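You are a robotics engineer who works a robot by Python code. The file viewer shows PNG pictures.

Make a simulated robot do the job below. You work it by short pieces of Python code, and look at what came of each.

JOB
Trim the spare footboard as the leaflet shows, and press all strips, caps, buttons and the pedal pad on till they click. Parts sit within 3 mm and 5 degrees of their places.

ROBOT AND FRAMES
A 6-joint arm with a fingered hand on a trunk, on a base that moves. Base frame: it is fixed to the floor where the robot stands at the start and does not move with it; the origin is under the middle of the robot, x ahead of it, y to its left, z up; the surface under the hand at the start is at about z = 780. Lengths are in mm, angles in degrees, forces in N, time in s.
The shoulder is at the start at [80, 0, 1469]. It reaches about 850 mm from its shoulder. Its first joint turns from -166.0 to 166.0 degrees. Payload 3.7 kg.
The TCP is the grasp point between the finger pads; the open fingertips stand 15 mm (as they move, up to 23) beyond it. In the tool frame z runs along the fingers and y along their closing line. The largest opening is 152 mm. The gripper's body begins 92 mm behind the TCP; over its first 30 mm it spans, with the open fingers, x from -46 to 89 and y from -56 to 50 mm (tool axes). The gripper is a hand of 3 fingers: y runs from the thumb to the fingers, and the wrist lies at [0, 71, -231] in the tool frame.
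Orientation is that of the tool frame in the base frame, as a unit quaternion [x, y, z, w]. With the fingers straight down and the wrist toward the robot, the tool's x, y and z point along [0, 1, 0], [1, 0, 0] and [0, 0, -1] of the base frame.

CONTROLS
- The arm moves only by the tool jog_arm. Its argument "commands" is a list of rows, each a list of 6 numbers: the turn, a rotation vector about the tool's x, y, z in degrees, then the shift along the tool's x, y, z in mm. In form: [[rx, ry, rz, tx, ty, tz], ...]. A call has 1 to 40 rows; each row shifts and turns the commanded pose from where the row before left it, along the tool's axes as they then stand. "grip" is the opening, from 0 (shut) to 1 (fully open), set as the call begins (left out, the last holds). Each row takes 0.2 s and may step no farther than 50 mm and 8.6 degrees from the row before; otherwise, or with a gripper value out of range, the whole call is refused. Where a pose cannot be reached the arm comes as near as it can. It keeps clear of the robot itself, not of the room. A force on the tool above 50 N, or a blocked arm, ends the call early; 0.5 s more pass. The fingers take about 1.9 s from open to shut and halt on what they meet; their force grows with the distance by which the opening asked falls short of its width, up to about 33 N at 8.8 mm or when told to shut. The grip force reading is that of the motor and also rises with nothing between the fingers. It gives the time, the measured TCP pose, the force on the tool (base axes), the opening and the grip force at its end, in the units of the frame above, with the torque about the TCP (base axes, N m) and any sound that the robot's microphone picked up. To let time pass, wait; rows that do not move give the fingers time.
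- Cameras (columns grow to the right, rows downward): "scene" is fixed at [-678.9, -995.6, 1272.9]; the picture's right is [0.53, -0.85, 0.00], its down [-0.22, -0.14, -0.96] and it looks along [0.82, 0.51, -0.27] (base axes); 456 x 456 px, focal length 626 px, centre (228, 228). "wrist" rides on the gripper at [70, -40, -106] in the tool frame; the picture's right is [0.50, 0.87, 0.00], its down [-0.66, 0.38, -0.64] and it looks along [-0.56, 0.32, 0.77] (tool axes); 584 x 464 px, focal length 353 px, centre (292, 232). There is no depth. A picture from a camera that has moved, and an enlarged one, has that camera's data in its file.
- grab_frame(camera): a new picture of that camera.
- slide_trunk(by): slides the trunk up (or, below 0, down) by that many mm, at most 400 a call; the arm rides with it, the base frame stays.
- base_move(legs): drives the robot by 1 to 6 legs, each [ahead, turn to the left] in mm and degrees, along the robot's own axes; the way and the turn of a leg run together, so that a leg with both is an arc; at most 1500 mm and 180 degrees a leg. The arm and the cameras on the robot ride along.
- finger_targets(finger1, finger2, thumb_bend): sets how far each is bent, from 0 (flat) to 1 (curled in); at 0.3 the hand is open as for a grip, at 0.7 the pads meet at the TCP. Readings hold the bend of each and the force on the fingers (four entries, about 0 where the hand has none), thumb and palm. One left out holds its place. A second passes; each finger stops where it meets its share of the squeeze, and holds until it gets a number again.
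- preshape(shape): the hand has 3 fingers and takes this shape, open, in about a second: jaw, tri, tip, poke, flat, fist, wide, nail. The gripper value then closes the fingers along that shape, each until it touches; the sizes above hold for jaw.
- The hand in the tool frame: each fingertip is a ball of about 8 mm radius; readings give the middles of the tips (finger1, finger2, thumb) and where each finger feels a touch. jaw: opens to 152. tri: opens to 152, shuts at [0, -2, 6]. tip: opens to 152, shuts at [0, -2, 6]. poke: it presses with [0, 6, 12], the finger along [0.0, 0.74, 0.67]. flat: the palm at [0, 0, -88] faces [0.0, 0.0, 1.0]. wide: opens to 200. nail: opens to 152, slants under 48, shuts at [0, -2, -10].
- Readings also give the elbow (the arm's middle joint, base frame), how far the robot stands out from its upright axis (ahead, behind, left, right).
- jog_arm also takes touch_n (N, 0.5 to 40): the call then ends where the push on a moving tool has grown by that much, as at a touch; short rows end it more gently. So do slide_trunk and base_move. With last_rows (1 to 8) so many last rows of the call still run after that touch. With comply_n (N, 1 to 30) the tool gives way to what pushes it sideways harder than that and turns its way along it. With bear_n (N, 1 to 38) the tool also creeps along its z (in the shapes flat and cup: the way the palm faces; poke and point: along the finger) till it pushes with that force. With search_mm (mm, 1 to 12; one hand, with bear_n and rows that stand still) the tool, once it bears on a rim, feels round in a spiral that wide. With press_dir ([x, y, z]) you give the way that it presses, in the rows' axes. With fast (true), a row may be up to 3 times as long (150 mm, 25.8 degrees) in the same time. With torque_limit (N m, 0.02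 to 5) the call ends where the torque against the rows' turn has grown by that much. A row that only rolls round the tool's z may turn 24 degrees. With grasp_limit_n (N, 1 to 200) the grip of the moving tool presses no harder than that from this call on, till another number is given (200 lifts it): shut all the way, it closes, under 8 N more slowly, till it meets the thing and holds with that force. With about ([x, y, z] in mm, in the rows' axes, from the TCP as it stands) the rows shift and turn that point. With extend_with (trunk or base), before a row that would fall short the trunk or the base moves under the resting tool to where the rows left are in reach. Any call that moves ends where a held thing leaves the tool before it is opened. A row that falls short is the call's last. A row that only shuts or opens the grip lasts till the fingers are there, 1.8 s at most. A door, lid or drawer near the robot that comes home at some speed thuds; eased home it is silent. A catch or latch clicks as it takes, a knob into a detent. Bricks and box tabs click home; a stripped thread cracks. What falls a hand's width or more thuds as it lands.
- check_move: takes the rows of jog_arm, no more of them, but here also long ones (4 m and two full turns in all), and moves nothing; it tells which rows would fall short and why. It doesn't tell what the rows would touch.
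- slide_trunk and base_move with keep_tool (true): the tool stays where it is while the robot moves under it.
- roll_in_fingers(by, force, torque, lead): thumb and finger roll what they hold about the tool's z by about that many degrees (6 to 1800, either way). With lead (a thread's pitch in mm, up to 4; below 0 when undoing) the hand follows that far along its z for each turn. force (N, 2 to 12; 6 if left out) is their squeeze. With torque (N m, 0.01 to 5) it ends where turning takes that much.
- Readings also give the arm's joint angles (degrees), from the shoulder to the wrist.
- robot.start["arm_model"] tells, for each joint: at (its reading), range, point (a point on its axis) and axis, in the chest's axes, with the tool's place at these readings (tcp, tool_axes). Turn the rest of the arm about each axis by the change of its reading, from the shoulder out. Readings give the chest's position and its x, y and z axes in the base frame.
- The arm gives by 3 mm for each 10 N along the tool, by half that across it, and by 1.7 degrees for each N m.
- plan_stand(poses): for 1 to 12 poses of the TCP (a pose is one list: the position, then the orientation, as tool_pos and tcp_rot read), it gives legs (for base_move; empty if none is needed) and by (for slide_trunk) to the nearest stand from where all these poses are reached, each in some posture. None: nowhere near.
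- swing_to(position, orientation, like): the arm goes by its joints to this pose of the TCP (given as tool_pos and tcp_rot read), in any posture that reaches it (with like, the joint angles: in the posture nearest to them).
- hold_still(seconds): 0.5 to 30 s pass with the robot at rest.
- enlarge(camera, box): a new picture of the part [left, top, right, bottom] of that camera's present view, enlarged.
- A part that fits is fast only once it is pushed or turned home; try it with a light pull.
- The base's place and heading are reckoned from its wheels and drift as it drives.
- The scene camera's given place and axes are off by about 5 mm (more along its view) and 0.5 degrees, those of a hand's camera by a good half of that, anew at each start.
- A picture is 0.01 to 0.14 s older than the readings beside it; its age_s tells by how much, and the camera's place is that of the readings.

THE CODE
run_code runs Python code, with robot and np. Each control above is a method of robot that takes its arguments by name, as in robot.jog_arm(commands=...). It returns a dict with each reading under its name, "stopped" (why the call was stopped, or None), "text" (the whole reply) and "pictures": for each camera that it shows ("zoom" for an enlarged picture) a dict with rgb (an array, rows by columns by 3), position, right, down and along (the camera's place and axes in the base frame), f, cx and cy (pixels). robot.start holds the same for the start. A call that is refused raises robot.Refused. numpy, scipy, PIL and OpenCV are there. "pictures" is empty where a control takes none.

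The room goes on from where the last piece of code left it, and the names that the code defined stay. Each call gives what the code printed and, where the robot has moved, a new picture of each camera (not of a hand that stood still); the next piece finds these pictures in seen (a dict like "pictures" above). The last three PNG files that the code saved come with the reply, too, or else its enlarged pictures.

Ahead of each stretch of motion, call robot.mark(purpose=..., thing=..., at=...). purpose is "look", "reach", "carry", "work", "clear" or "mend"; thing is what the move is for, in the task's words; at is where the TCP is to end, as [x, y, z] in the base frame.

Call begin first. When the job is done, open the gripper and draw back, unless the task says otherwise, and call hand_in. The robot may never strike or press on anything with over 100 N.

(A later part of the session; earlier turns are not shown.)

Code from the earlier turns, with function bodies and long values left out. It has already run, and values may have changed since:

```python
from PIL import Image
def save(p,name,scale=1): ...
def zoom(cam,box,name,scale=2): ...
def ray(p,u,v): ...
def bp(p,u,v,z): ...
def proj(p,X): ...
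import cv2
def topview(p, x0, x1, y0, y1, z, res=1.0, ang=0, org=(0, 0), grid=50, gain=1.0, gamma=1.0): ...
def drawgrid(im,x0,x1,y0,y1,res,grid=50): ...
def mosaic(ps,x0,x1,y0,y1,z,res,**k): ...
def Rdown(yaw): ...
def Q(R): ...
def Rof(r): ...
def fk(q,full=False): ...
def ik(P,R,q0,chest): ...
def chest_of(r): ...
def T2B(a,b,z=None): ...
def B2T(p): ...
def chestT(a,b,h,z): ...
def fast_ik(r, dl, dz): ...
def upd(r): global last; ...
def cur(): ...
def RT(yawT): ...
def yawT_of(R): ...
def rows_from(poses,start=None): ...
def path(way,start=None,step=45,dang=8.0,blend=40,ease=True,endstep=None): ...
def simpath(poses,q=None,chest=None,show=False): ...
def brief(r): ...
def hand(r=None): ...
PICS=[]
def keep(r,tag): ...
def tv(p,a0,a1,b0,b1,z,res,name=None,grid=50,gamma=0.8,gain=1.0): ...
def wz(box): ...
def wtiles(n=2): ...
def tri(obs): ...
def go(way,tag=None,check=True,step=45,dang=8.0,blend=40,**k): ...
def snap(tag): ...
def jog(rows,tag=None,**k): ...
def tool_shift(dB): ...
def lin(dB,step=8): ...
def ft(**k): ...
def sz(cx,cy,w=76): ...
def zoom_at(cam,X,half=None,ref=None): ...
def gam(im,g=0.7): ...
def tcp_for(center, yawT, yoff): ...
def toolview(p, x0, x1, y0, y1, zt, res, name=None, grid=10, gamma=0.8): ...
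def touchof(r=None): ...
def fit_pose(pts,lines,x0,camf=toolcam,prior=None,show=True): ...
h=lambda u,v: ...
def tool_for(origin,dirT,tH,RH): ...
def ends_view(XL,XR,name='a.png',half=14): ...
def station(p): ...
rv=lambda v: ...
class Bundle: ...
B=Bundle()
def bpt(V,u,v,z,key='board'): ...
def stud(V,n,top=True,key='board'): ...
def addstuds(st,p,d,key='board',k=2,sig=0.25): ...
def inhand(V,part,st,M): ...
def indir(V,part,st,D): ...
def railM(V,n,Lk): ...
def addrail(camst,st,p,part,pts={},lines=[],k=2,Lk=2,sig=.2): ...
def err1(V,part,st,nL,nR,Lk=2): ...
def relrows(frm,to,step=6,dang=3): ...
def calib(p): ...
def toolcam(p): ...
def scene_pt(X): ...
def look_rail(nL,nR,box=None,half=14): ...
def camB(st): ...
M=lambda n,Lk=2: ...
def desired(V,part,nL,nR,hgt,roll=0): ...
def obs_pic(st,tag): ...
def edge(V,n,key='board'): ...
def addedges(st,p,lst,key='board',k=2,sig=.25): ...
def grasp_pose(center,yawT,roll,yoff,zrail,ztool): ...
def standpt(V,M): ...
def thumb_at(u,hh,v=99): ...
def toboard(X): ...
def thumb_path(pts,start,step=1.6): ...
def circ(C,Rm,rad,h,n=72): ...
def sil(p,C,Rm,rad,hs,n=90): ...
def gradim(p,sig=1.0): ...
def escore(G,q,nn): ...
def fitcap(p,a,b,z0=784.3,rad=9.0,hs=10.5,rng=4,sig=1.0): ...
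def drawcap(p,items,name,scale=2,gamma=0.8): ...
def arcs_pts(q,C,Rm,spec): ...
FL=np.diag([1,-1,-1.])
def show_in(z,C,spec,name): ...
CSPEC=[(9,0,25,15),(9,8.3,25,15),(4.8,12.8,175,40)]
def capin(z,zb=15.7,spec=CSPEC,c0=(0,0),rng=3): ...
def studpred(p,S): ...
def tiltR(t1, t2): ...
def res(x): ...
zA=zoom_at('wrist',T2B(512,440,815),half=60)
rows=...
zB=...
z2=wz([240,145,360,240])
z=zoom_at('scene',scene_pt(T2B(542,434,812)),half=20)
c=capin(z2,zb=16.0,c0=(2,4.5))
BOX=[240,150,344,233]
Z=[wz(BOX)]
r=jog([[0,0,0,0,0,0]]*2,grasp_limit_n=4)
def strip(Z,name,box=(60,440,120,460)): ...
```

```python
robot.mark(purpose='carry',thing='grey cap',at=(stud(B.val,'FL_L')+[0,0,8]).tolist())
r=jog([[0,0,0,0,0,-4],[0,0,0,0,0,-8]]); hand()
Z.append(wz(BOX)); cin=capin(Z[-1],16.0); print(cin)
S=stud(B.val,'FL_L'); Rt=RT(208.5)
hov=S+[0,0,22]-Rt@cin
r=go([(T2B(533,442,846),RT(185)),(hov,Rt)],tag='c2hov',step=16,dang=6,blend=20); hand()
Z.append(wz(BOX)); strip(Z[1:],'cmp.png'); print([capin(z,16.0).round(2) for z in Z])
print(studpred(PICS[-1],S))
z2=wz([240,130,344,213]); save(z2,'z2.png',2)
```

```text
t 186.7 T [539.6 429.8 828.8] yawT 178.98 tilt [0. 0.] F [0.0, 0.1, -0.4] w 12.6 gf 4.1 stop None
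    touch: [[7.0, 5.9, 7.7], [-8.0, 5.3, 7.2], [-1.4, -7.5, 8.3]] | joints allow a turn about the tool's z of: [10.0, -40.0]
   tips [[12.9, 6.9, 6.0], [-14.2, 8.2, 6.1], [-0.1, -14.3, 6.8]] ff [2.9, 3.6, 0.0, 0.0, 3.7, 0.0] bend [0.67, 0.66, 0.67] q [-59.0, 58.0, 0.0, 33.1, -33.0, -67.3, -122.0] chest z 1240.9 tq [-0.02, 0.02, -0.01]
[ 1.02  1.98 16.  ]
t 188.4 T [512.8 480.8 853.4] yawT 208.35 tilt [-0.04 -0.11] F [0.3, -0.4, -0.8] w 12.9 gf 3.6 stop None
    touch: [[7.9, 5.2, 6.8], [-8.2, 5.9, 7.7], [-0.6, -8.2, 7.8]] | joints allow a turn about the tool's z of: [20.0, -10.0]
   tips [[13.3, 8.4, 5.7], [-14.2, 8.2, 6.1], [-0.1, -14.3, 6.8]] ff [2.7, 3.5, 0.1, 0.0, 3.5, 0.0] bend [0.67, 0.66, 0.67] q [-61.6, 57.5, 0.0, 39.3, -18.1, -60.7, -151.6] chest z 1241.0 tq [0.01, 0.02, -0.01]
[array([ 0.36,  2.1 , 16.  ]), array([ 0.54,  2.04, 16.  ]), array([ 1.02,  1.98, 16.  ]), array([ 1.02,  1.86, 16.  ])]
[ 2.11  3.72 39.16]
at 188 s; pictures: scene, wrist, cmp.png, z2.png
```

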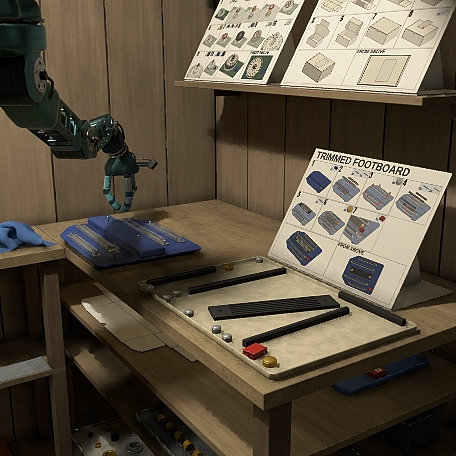

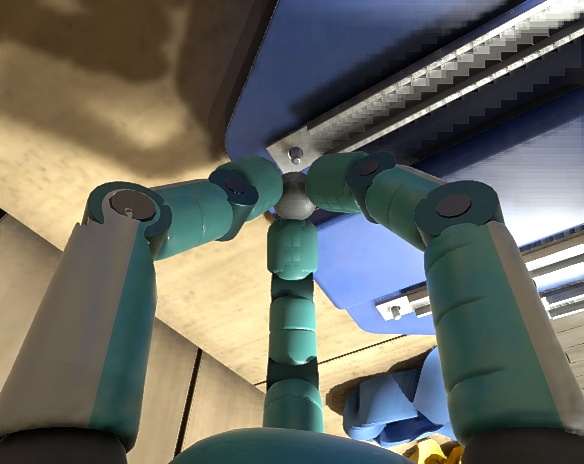

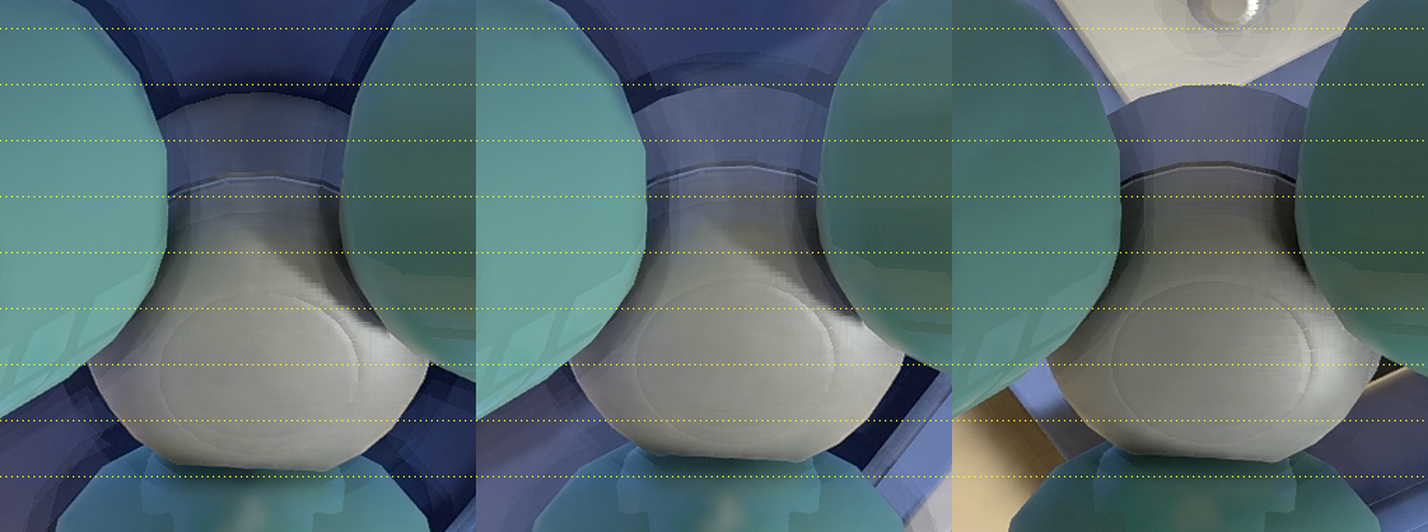

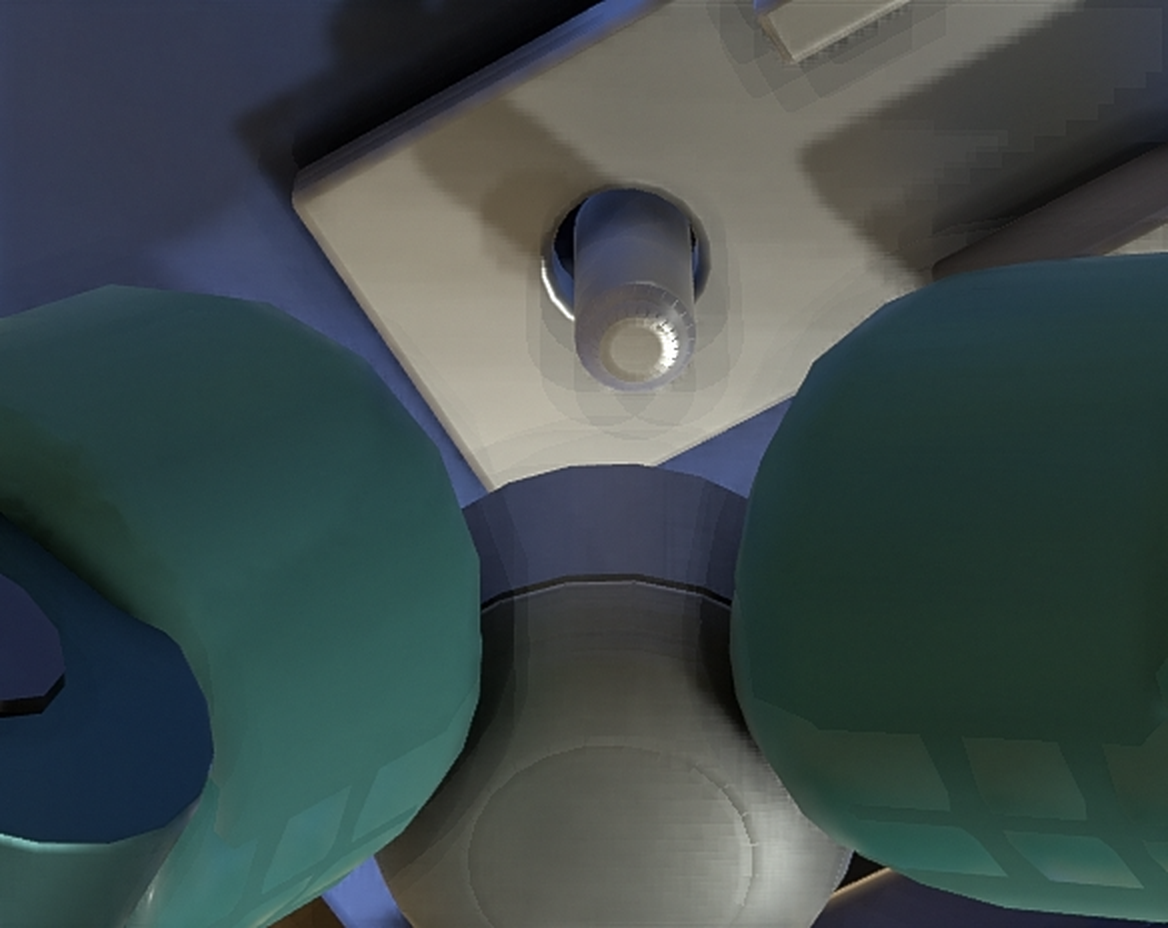

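```python
def studin(z,zt,c0,rng=5):
    """stud's top in the tool frame, by its outline (top at tool z = zt)"""
    q=toolcam(z); G=gradim(z,1.2); best=c0
    def pts(C):
        a=arcs_pts(q,C,FL,[(1.35,0,170,20)])
        s,n=sil(q,C+[0,0,7.0],FL,2.45,5.6,40); cy=proj(q,C+[0,0,6.0]); k=(s-cy)@((proj(q,C)-cy)/np.linalg.norm(proj(q,C)-cy))>0
        return np.vstack([a[0],s[k]]),np.vstack([a[1],n[k]])
    for r_,st in ((rng,0.3),(0.3,0.06)):
        c=[(escore(G,*pts(np.array([best[0]+da,best[1]+db,zt]))),best[0]+da,best[1]+db) for da in np.arange(-r_,r_+.01,st) for db in np.arange(-r_,r_+.01,st)]
        s,*best=max(c)
    C=np.array([*best,zt]); return C,pts(C)[0]
def marks(z,ptsl,name,gamma=0.7):
    im=cv2.resize(gam(z['rgb'].astype(np.uint8),gamma),None,fx=2,fy=2,interpolation=cv2.INTER_CUBIC)
    for pts in ptsl:
        for u in pts: cv2.circle(im,(int(u[0]*2),int(u[1]*2)),1,(255,0,255),-1)
    Image.fromarray(im).save(name)
sp=studpred(PICS[-1],S)
sin_,pp=studin(z2,sp[2],sp[:2],rng=3); cin=capin(z2,16.0,c0=(1,2),rng=1.5)
o,d=ray(toolcam(z2),639/2,348/2); print('picked',(o+d*(sp[2]-o[2])/d[2]).round(2),'fit',sin_.round(2),'pred',sp.round(2),'cap',cin)
marks(z2,[pp,arcs_pts(toolcam(z2),cin,FL,CSPEC)[0]],'z2.png')
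```

```text
picked [ 2.65  2.61 39.16] fit [ 4.45  1.32 39.16] pred [ 2.11  3.72 39.16] cap [ 1.06  1.94 16.  ]
at 188 s; pictures: z2.png
```

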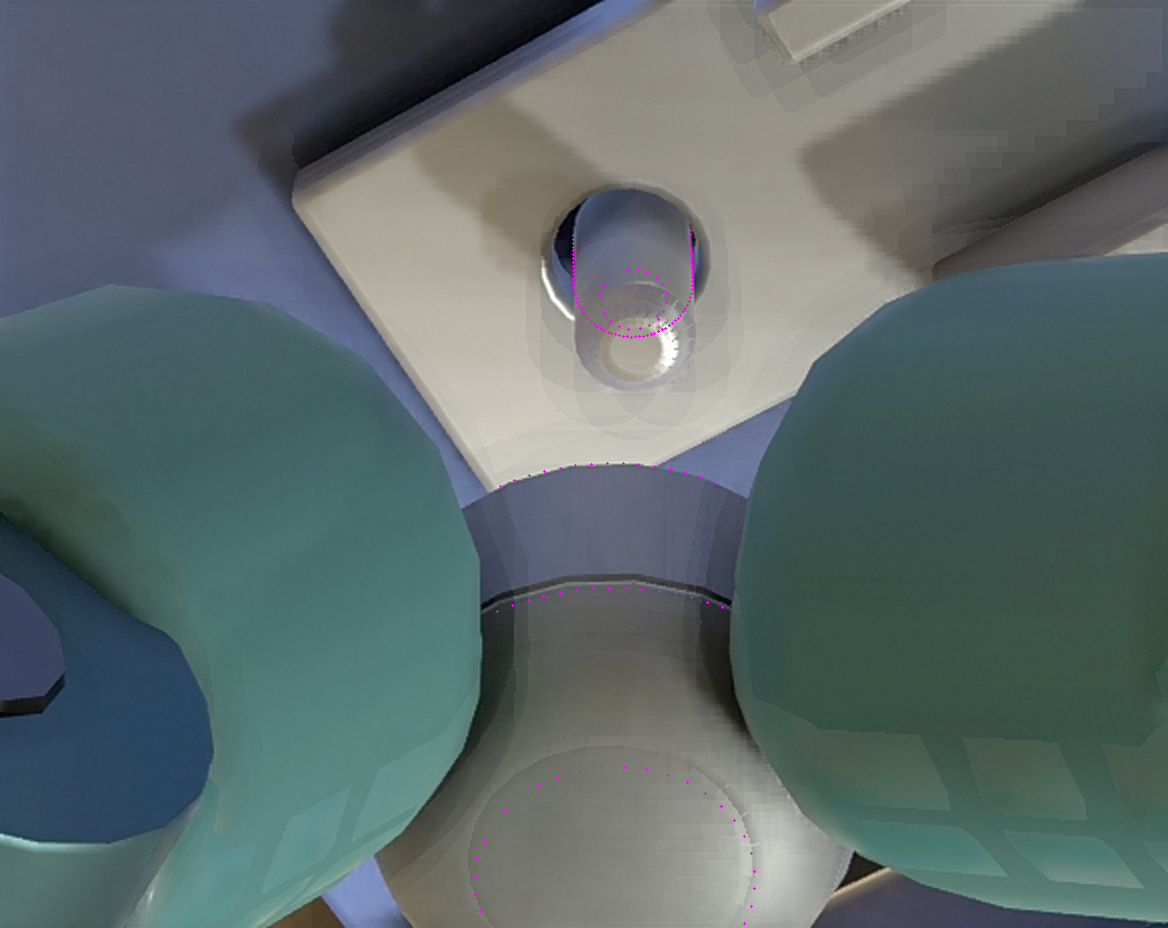

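```python
dx,dy=2.65-1.06,2.61-1.94
r=jog([[0,0,0,dx*.5,dy*.5,5],[0,0,0,dx*.5,dy*.5,8],[0,0,0,0,0,5],[0,0,0,0,0,2]])
r=jog([[0,0,0,0,0,1.1]]*12,touch_n=2.0,tag='c2touch'); hand()
print('cap bottom above flange',station(PICS[-1])[0][2]-16-806.85)
z2=wz([240,150,344,233]); save(z2,'z2.png',2)
z=zoom_at('scene',scene_pt(S),half=20); save(z,'z1.png',2)
```

```text
t 189.6 T [513.6 479.3 832.7] yawT 208.11 tilt [-0.04 -0.11] F [-1.5, -0.3, 0.7] w 12.9 gf 4.3 stop None
    touch: [[8.5, 5.1, 7.2], [-7.6, 5.0, 8.3], [-0.7, -7.9, 7.9]] | joints allow a turn about the tool's z of: [10.0, -10.0]
t 191.9 T [512.2 480.6 825.1] yawT 208.11 tilt [0. 0.] F [0.3, -0.8, 1.7] w 12.2 gf 3.3 stop stopped in row 9: the force on the tool changed by as much as was asked; the commanded pose now lies on the row's line, as far along as the tool got
    touch: [[8.1, 4.9, 8.2], [-8.1, 4.8, 7.2], [-0.6, -7.3, 7.0]] | joints allow a turn about the tool's z of: [10.0, -10.0] | stopped in row 9: the force on the tool changed by as much as was asked; the commanded pose now lies on the row's line, as far along as the tool got
   tips [[13.3, 8.4, 5.7], [-14.2, 8.2, 6.1], [-0.1, -14.3, 6.8]] ff [2.6, 3.1, 0.0, 0.1, 3.4, 0.1] bend [0.66, 0.66, 0.67] q [-61.4, 58.3, 0.0, 31.6, -19.4, -54.2, -149.0] chest z 1241.0 tq [-0.02, 0.0, 0.04]
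cap bottom above flange 2.2170911113406646
at 192 s; pictures: scene, wrist, z2.png, z1.png
```

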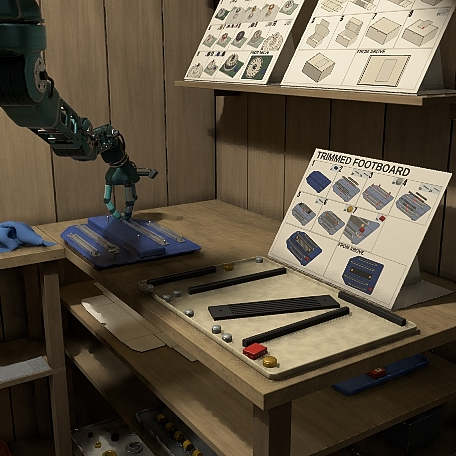

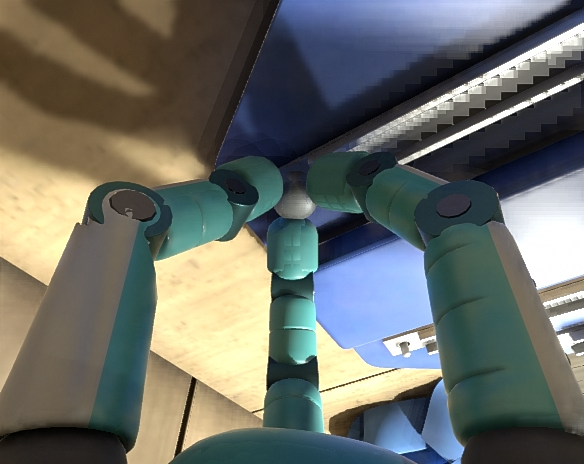

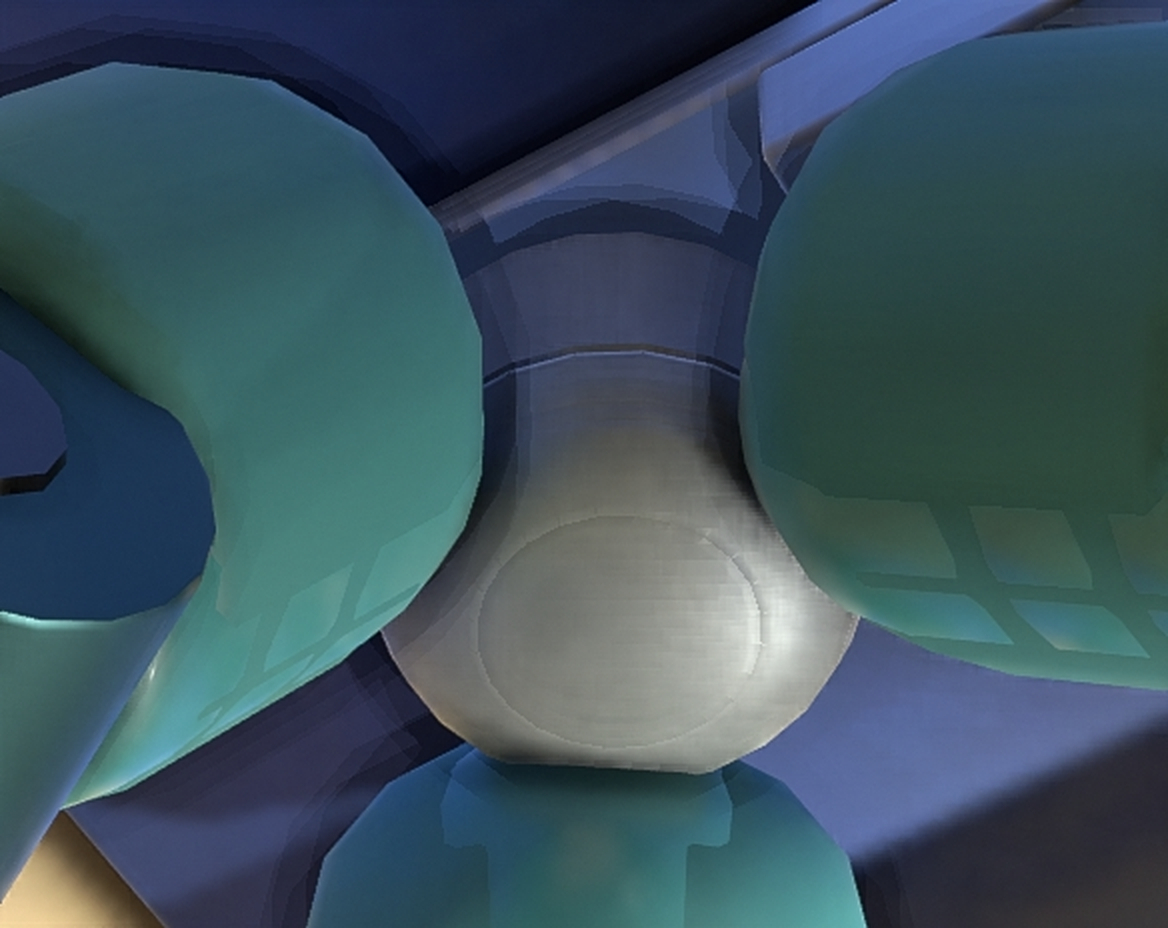

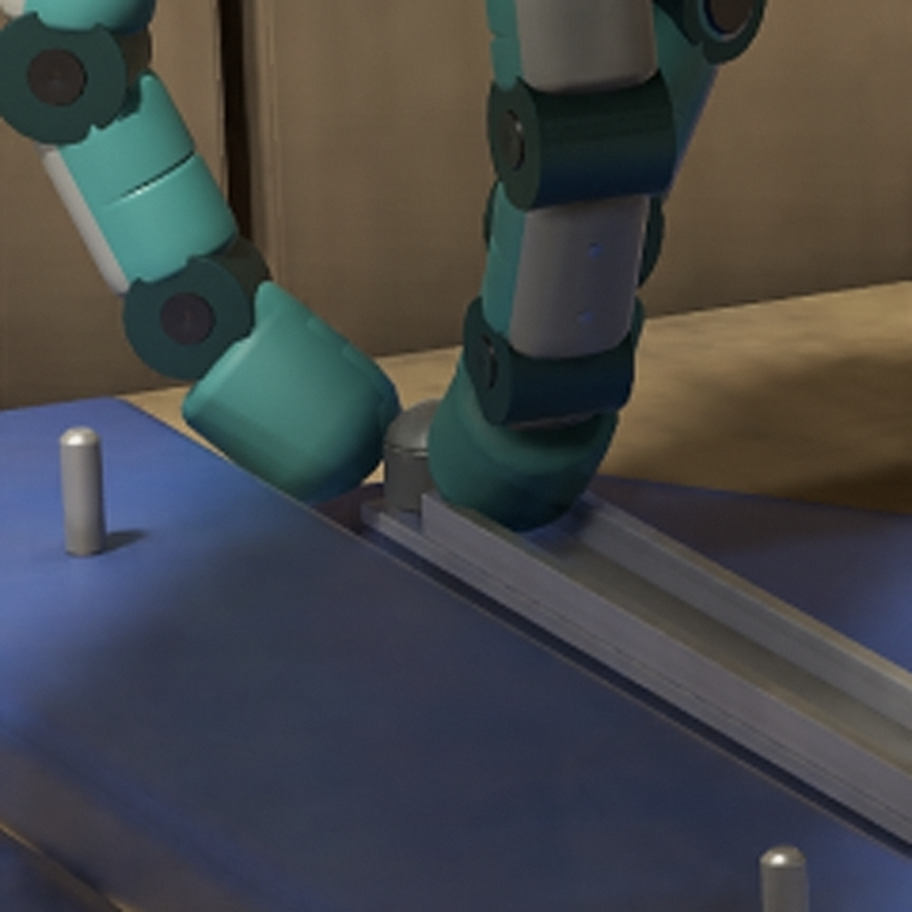

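```python
robot.mark(purpose='work',thing='grey cap (press till it clicks)',at=(S+[0,0,8.5]).tolist())
r=jog([[0,0,0,0,0,0]]*4,grasp_limit_n=12,bear_n=14,tag='c2press'); hand()
print(r['text'])
z=zoom_at('scene',scene_pt(S),half=20); save(z,'z1.png',2)
z2=wz([240,150,344,233]); save(z2,'z2.png',2)
```

```text
t 193.2 T [513.3 479.  823.2] yawT 208.19 tilt [0.44 0.21] F [-4.4, -2.4, 13.4] w 13.6 gf 12.1 stop None
    mean force: [-1.74, -1.5, 9.16] | touch: [[9.4, 3.6, 7.9], [-8.1, 5.0, 7.1], [0.3, -7.5, 7.6]] | joints allow a turn about the tool's z of: [10.0, -10.0] | heard: snap
   tips [[11.5, 6.4, 4.8], [-13.0, 7.3, 5.5], [0.6, -13.0, 6.3]] ff [18.1, 11.4, 0.1, 0.0, 10.9, 0.0] bend [0.67, 0.67, 0.67] q [-61.4, 59.3, 0.0, 28.3, -20.1, -51.9, -148.0] chest z 1242.0 tq [-0.1, 0.06, -0.01]
time: 193.2
tool_pos: [664.9, 225.3, 823.2]
tcp_rot: [0.731, -0.683, 0.003, -0.003]
wrist_force: [-4.4, -2.4, 13.4]
mean force: [-1.74, -1.5, 9.16]
torque: [-0.1, 0.06, -0.01]
gripper_width: 13.6
grip_force: 12.1
shape: jaw
bend: [0.67, 0.67, 0.67]
finger forces: [18.1, 11.4, 0.1, 0.0, 10.9, 0.0]
fingertips: [[11.5, 6.4, 4.8], [-13.0, 7.3, 5.5], [0.6, -13.0, 6.3]]
touch: [[9.4, 3.6, 7.9], [-8.1, 5.0, 7.1], [0.3, -7.5, 7.6]]
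joint angles: [-61.4, 59.3, 0.0, 28.3, -20.1, -51.9, -148.0]
elbow: [367.2, 98.2, 1094.8]
joints allow a turn about the tool's z of: [10.0, -10.0]
trunk travel left (down, up): [-602.0, 238.0]
robot x, y, heading: [24.9, -7.0, -33.0]
stands out: [512.0, 268.0, 595.0, 304.0]
chest position: [23.6, -9.3, 1242.0]
chest axes: [[0.8404, -0.5419, 0.0016], [0.5419, 0.8404, 0.0022], [-0.0026, -0.001, 1.0]]
heard: snap
at 193 s; pictures: scene, wrist, z1.png, z2.png
```

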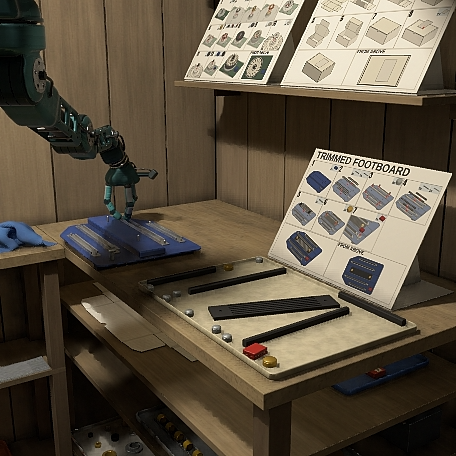

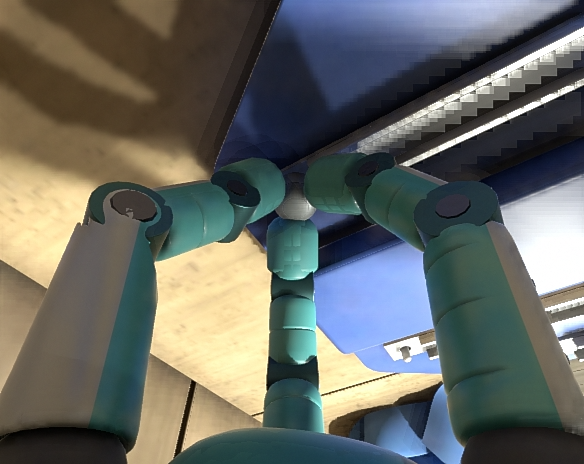

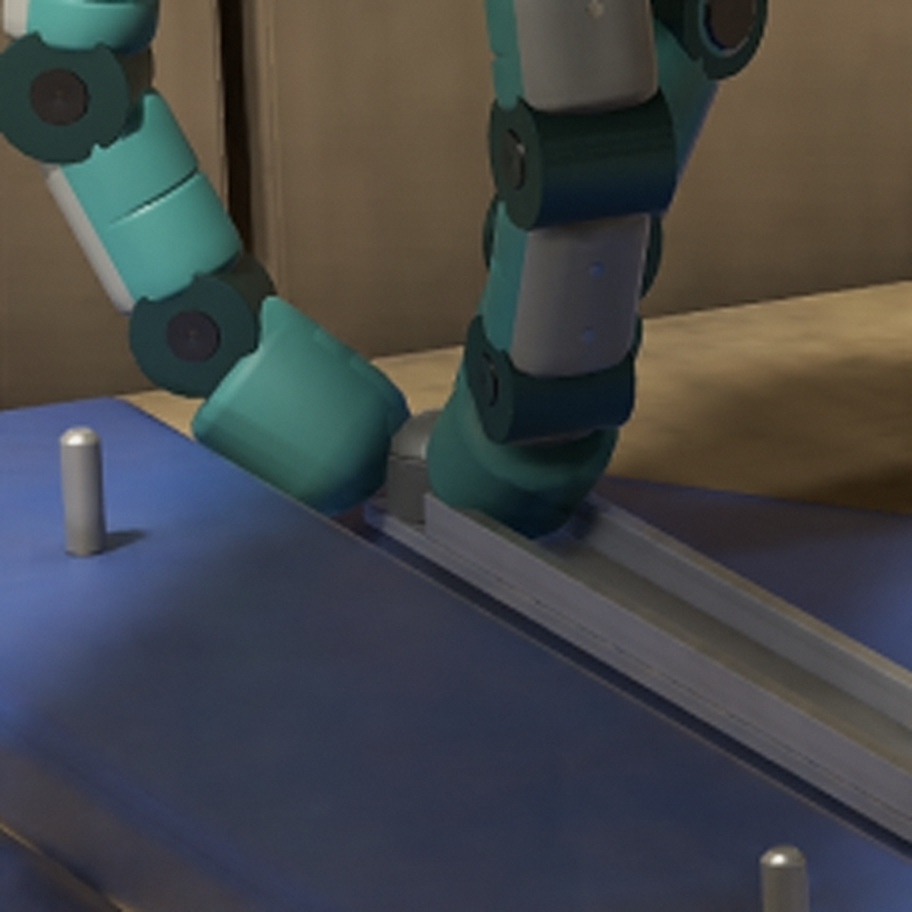

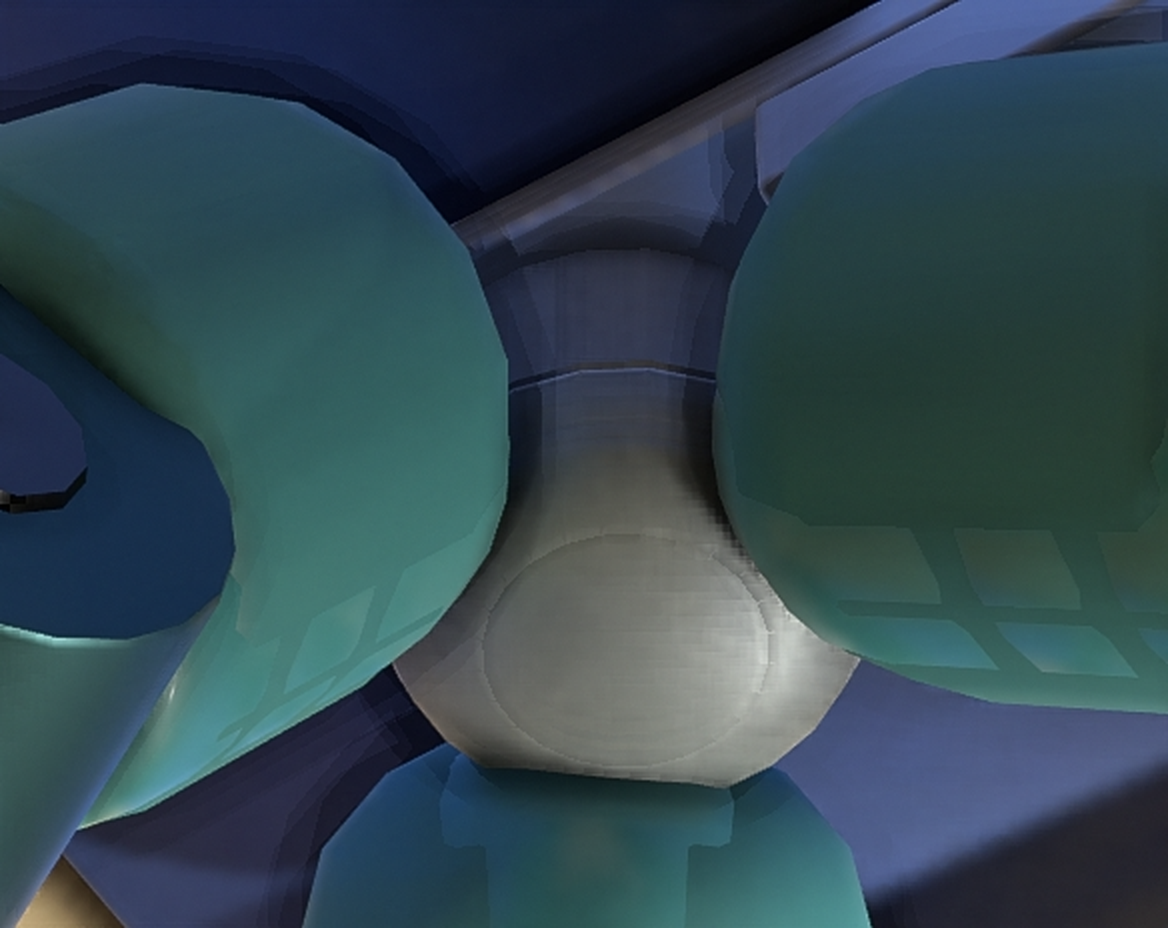

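```python
robot.mark(purpose='work',thing='grey cap (light pull to check)',at=(S+[0,0,10]).tolist())
r=jog([[0,0,0,0,0,-2.5],[0,0,0,0,0,-2.0],[0,0,0,0,0,-1.0],[0,0,0,0,0,0],[0,0,0,0,0,0]],grasp_limit_n=6); hand()
z=zoom_at('scene',scene_pt(S),half=20); save(z,'z1.png',2)
```

```text
t 194.7 T [512.  478.7 824.6] yawT 208.19 tilt [0.04 0.11] F [-1.7, -0.9, 5.2] w 12.9 gf 5.9 stop None
    mean force: [-1.83, -1.16, 5.44] | touch: [[9.3, 5.6, 8.2], [-7.9, 5.1, 8.5], [-0.3, -7.9, 8.4]] | joints allow a turn about the tool's z of: [10.0, -10.0]
   tips [[13.2, 7.4, 4.7], [-12.9, 8.2, 5.6], [0.6, -13.0, 6.3]] ff [8.6, 6.4, 0.0, 0.1, 6.1, 0.0] bend [0.67, 0.67, 0.67] q [-61.4, 58.6, 0.0, 30.4, -19.6, -53.2, -148.6] chest z 1241.9 tq [-0.02, 0.05, -0.03]
at 195 s; pictures: scene, wrist, z1.png
```

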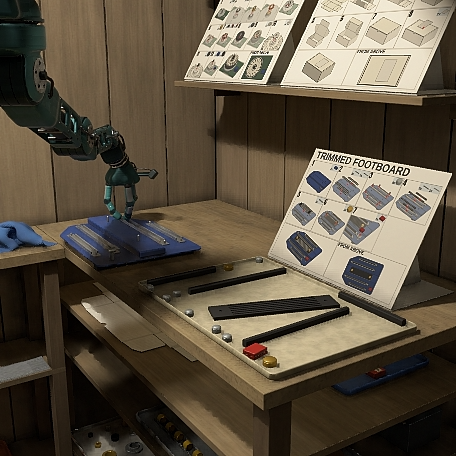

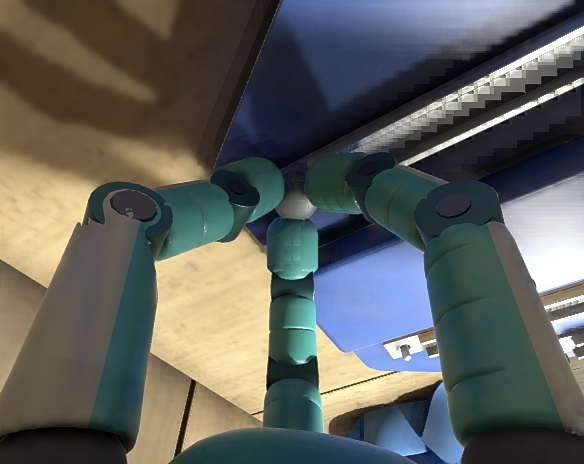

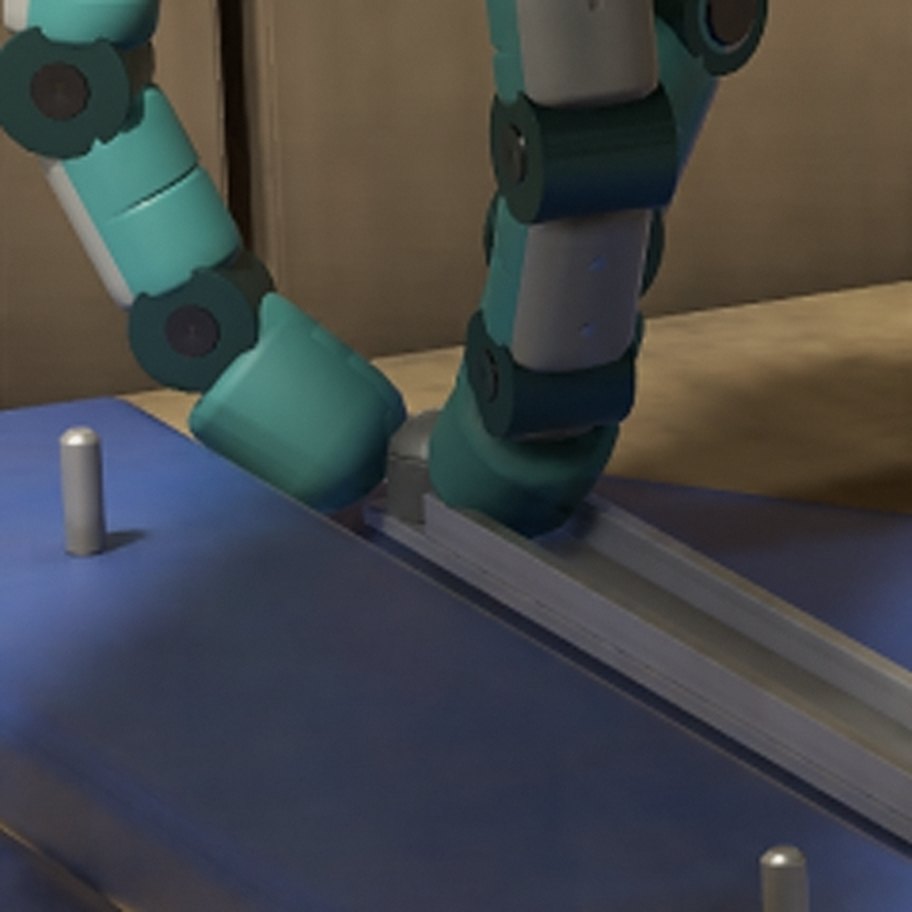

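```python
r=jog([[0,0,0,0,0,-3.0],[0,0,0,0,0,-2.3],[0,0,0,0,0,0],[0,0,0,0,0,0]]); hand()
z=zoom_at('scene',scene_pt(S),half=20); save(z,'z1.png',2)
```

```text
t 196.0 T [513.1 478.6 825.5] yawT 208.11 tilt [-0.07 -0.22] F [-0.7, 0.2, -1.6] w 14.3 gf 3.6 stop None
    mean force: [-0.68, -0.03, -1.04] | touch: [[6.6, 4.9, 7.4], [-7.6, 5.0, 8.2], [0.1, -6.3, 8.2]] | joints allow a turn about the tool's z of: [10.0, -10.0]
   tips [[12.9, 6.6, 5.3], [-12.8, 6.5, 6.5], [0.0, -14.7, 6.1]] ff [2.9, 3.5, 0.1, 0.0, 2.4, 0.0] bend [0.67, 0.67, 0.67] q [-61.4, 58.0, 0.0, 32.2, -19.2, -54.5, -149.2] chest z 1241.6 tq [-0.03, 0.01, -0.03]
at 196 s; pictures: scene, wrist, z1.png
```

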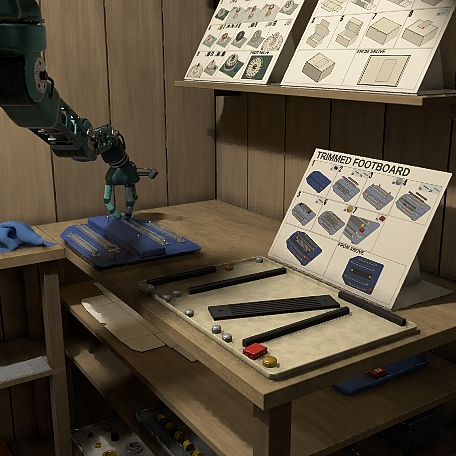

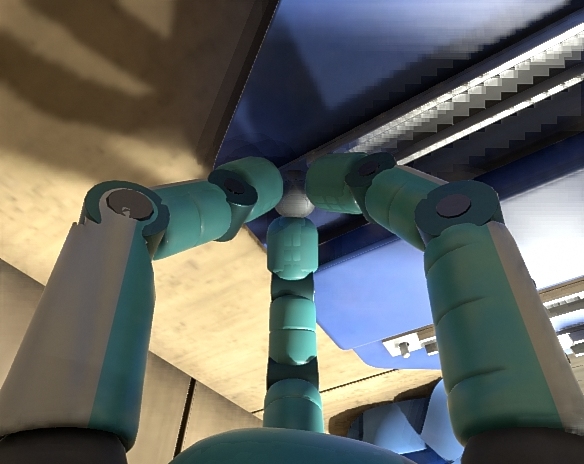

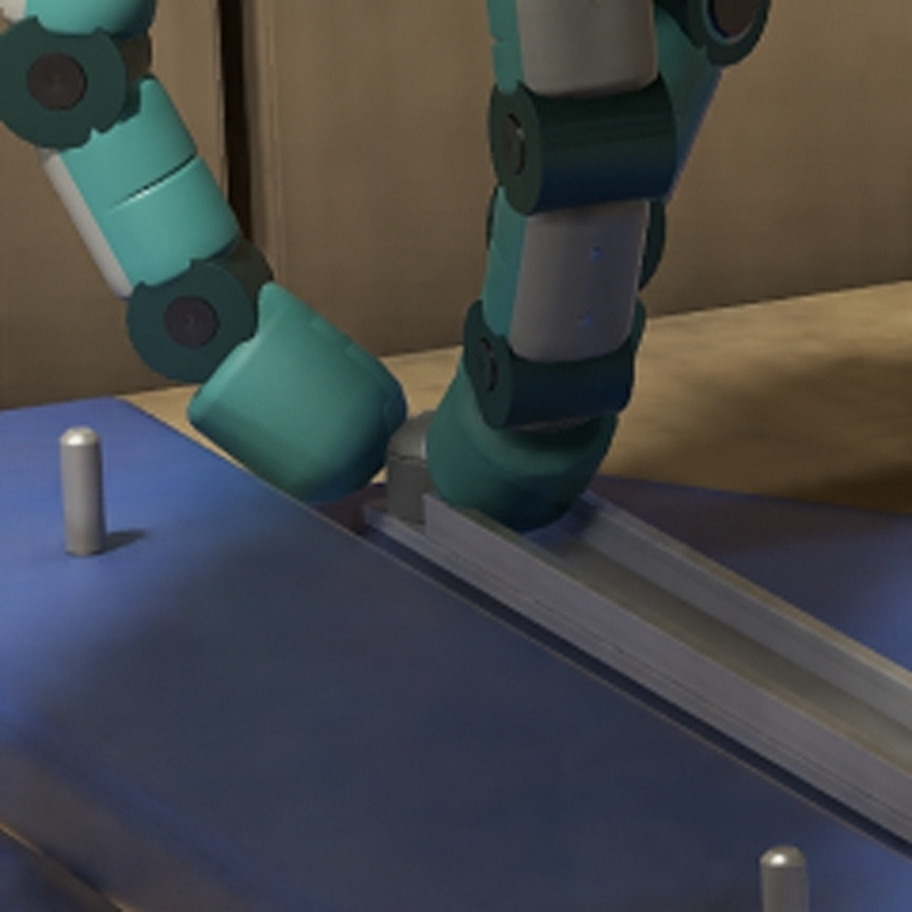

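```python
robot.mark(purpose='clear',thing='grey cap',at=(S+[0,0,30]).tolist())
r=jog([[0,0,0,0,0,-1],[0,0,0,0,0,-6],[0,0,0,0,0,-10]],grip=0.14)
robot.mark(purpose='reach',thing='grey cap (corner of the tray)',at=T2B(658.5,-2.3,808).tolist())
way=[(T2B(535,410,868),RT(203)),(T2B(645,50,862),RT(156)),(T2B(658.5,-2.3,836),RT(150))]
r=go(way,tag='cap1pre',grip=0.055,step=48,blend=60); hand()
z2=wz([240,120,344,203]); zc=calib(z2)
c1,s=fitcap(zc,660.5,-0.3,sig=2,hs=8.8); print(c1,s,B2T(station(PICS[-1])[0]))
drawcap(zc,[(T2B(*c1,784.0),np.eye(3),9,(0,8.3))],'z2.png')
z=zoom_at('scene',scene_pt(S),half=20); save(z,'z1.png',2)
```

```text
t 197.6 T [512.3 479.8 841.7] yawT 208.11 tilt [-0.04 -0.11] F [-0.6, -0.3, 0.3] w 22.0 gf 0.1 stop None
    joints allow a turn about the tool's z of: [20.0, -10.0]
t 200.6 T [662.4  -2.9 837.3] yawT 150.41 tilt [0.33 0.15] F [0.2, 0.2, 1.1] w 9.0 gf 0.1 stop None
    joints allow a turn about the tool's z of: [70.0, -20.0]
   tips [[11.5, 6.0, 6.7], [-10.4, 5.8, 5.8], [-0.1, -13.2, 6.0]] ff [0.0, 0.0, 0.0, 0.1, 0.0, 0.0] bend [0.68, 0.68, 0.68] q [-13.2, 38.5, 0.0, 74.7, -21.5, -79.1, -148.1] chest z 1241.7 tq [-0.06, 0.0, 0.0]
[661.55  -1.15] 0.17501121502993888 [661.88  -1.76 836.79]
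at 201 s; pictures: scene, wrist, z2.png, z1.png
```

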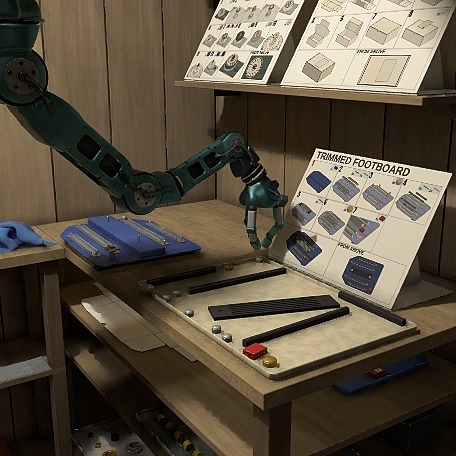

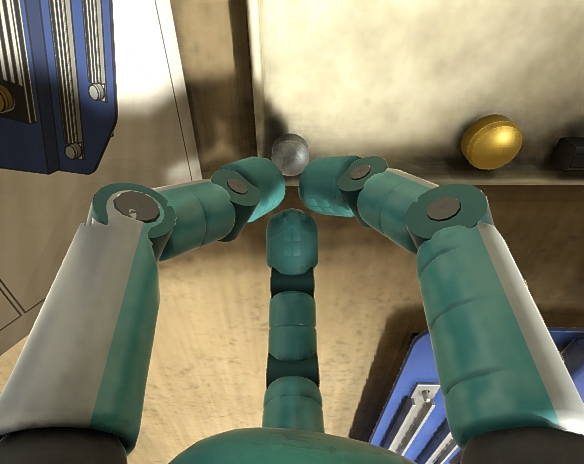

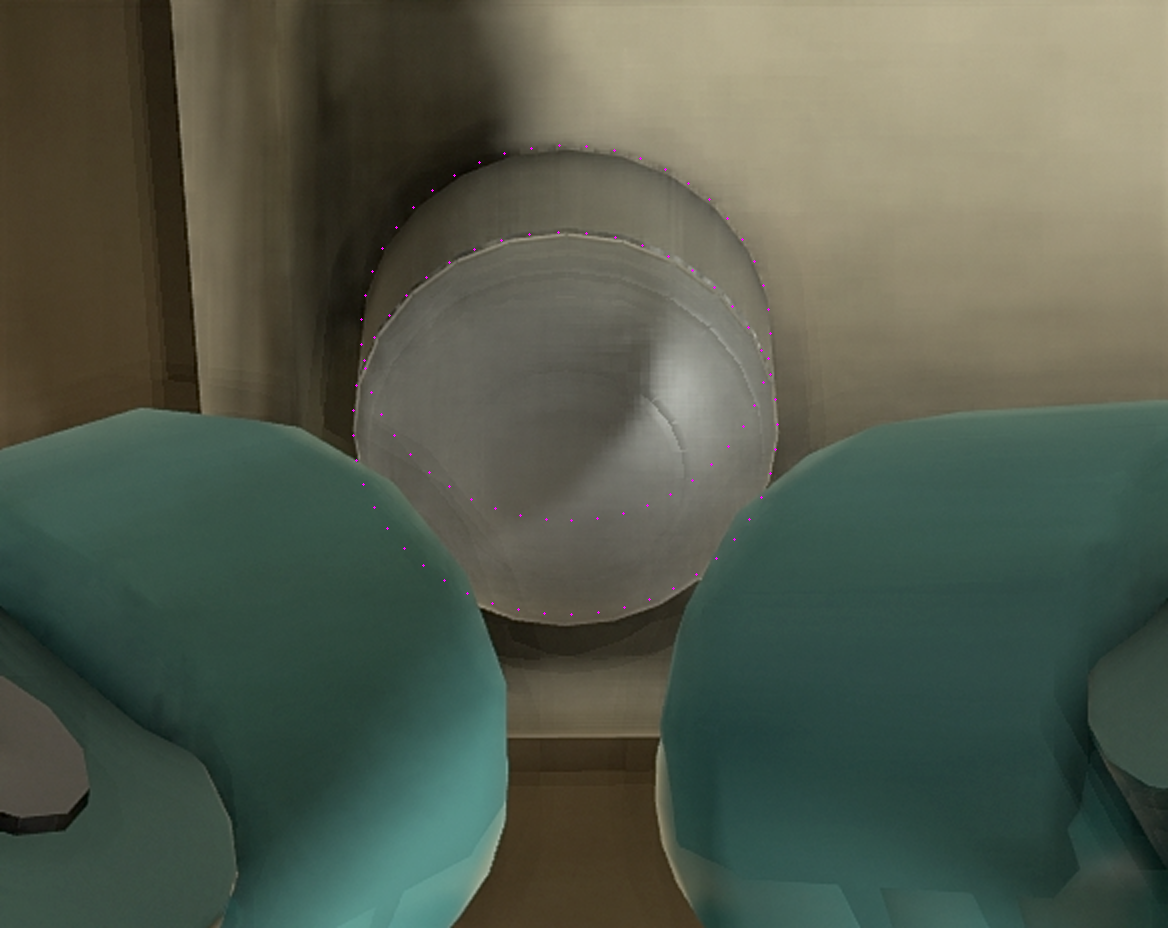

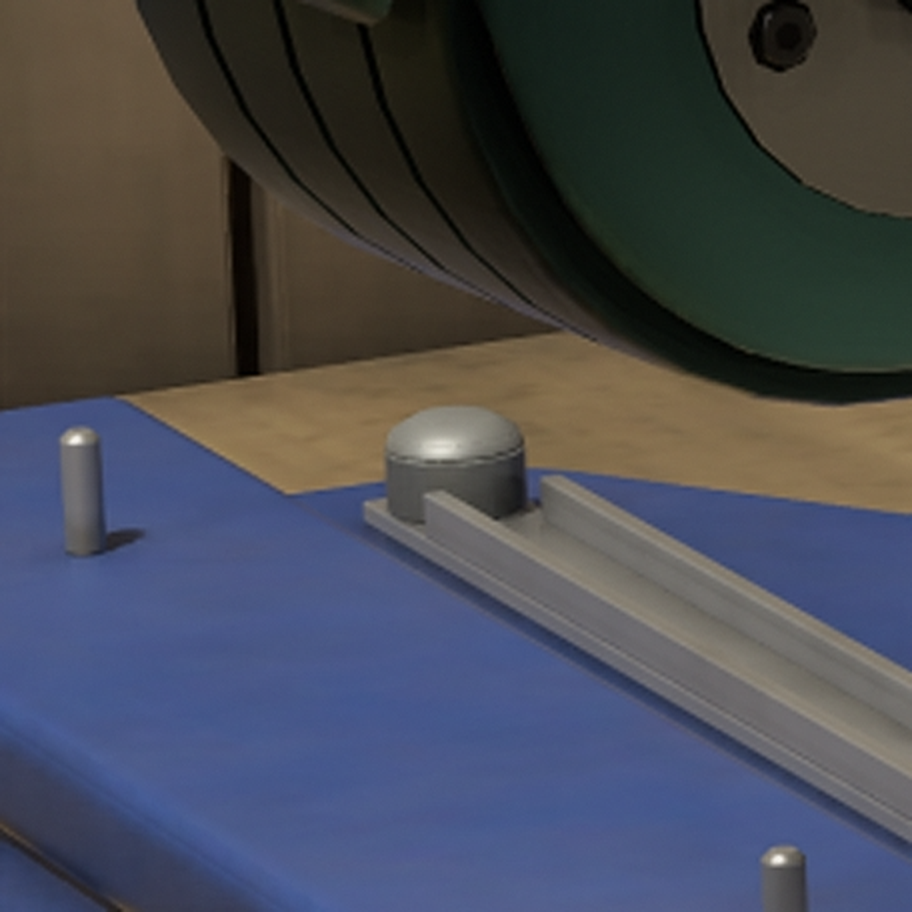

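```python
def moveto(T,yaw,step=8,dang=3,**k):
    Ps,Rs=station(PICS[-1]); P=T2B(*T); poses=path([(P,RT(yaw))],start=(Ps,Rs),step=step,dang=dang)
    return jog(rows_from(poses,(Ps,Rs)),**k)
r=moveto((c1[0]-1.3,c1[1]-1.8,812),150,step=10)
r=jog([[0,0,0,0,0,1.2]]*7,touch_n=1.5,tag='cap1cage'); hand()
z2=wz(BOX); save(z2,'z2.png',2)
```

```text
t 202.0 T [659.   -4.3 811.8] yawT 149.94 tilt [-0.49  0.02] F [0.0, -0.4, 0.4] w 9.0 gf 0.1 stop None
    joints allow a turn about the tool's z of: [70.0, -20.0]
t 203.4 T [659.7  -3.4 810.3] yawT 149.94 tilt [-0.32  0.02] F [0.0, -0.3, 1.2] w 8.9 gf 0.0 stop stopped in row 4: the force on the tool changed by as much as was asked; the commanded pose now lies on the row's line, as far along as the tool got
    touch: [-, -, [-3.8, -13.2, 16.8]] | joints allow a turn about the tool's z of: [70.0, -20.0] | stopped in row 4: the force on the tool changed by as much as was asked; the commanded pose now lies on the row's line, as far along as the tool got
   tips [[11.5, 6.0, 6.7], [-10.4, 5.8, 5.8], [0.3, -12.1, 6.1]] ff [0.0, 0.0, 0.1, 0.0, 0.8, 0.0] bend [0.68, 0.68, 0.68] q [-13.2, 37.7, 0.0, 70.4, -22.3, -75.1, -146.0] chest z 1241.6 tq [-0.03, -0.04, -0.03]
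at 203 s; pictures: scene, wrist, z2.png
```

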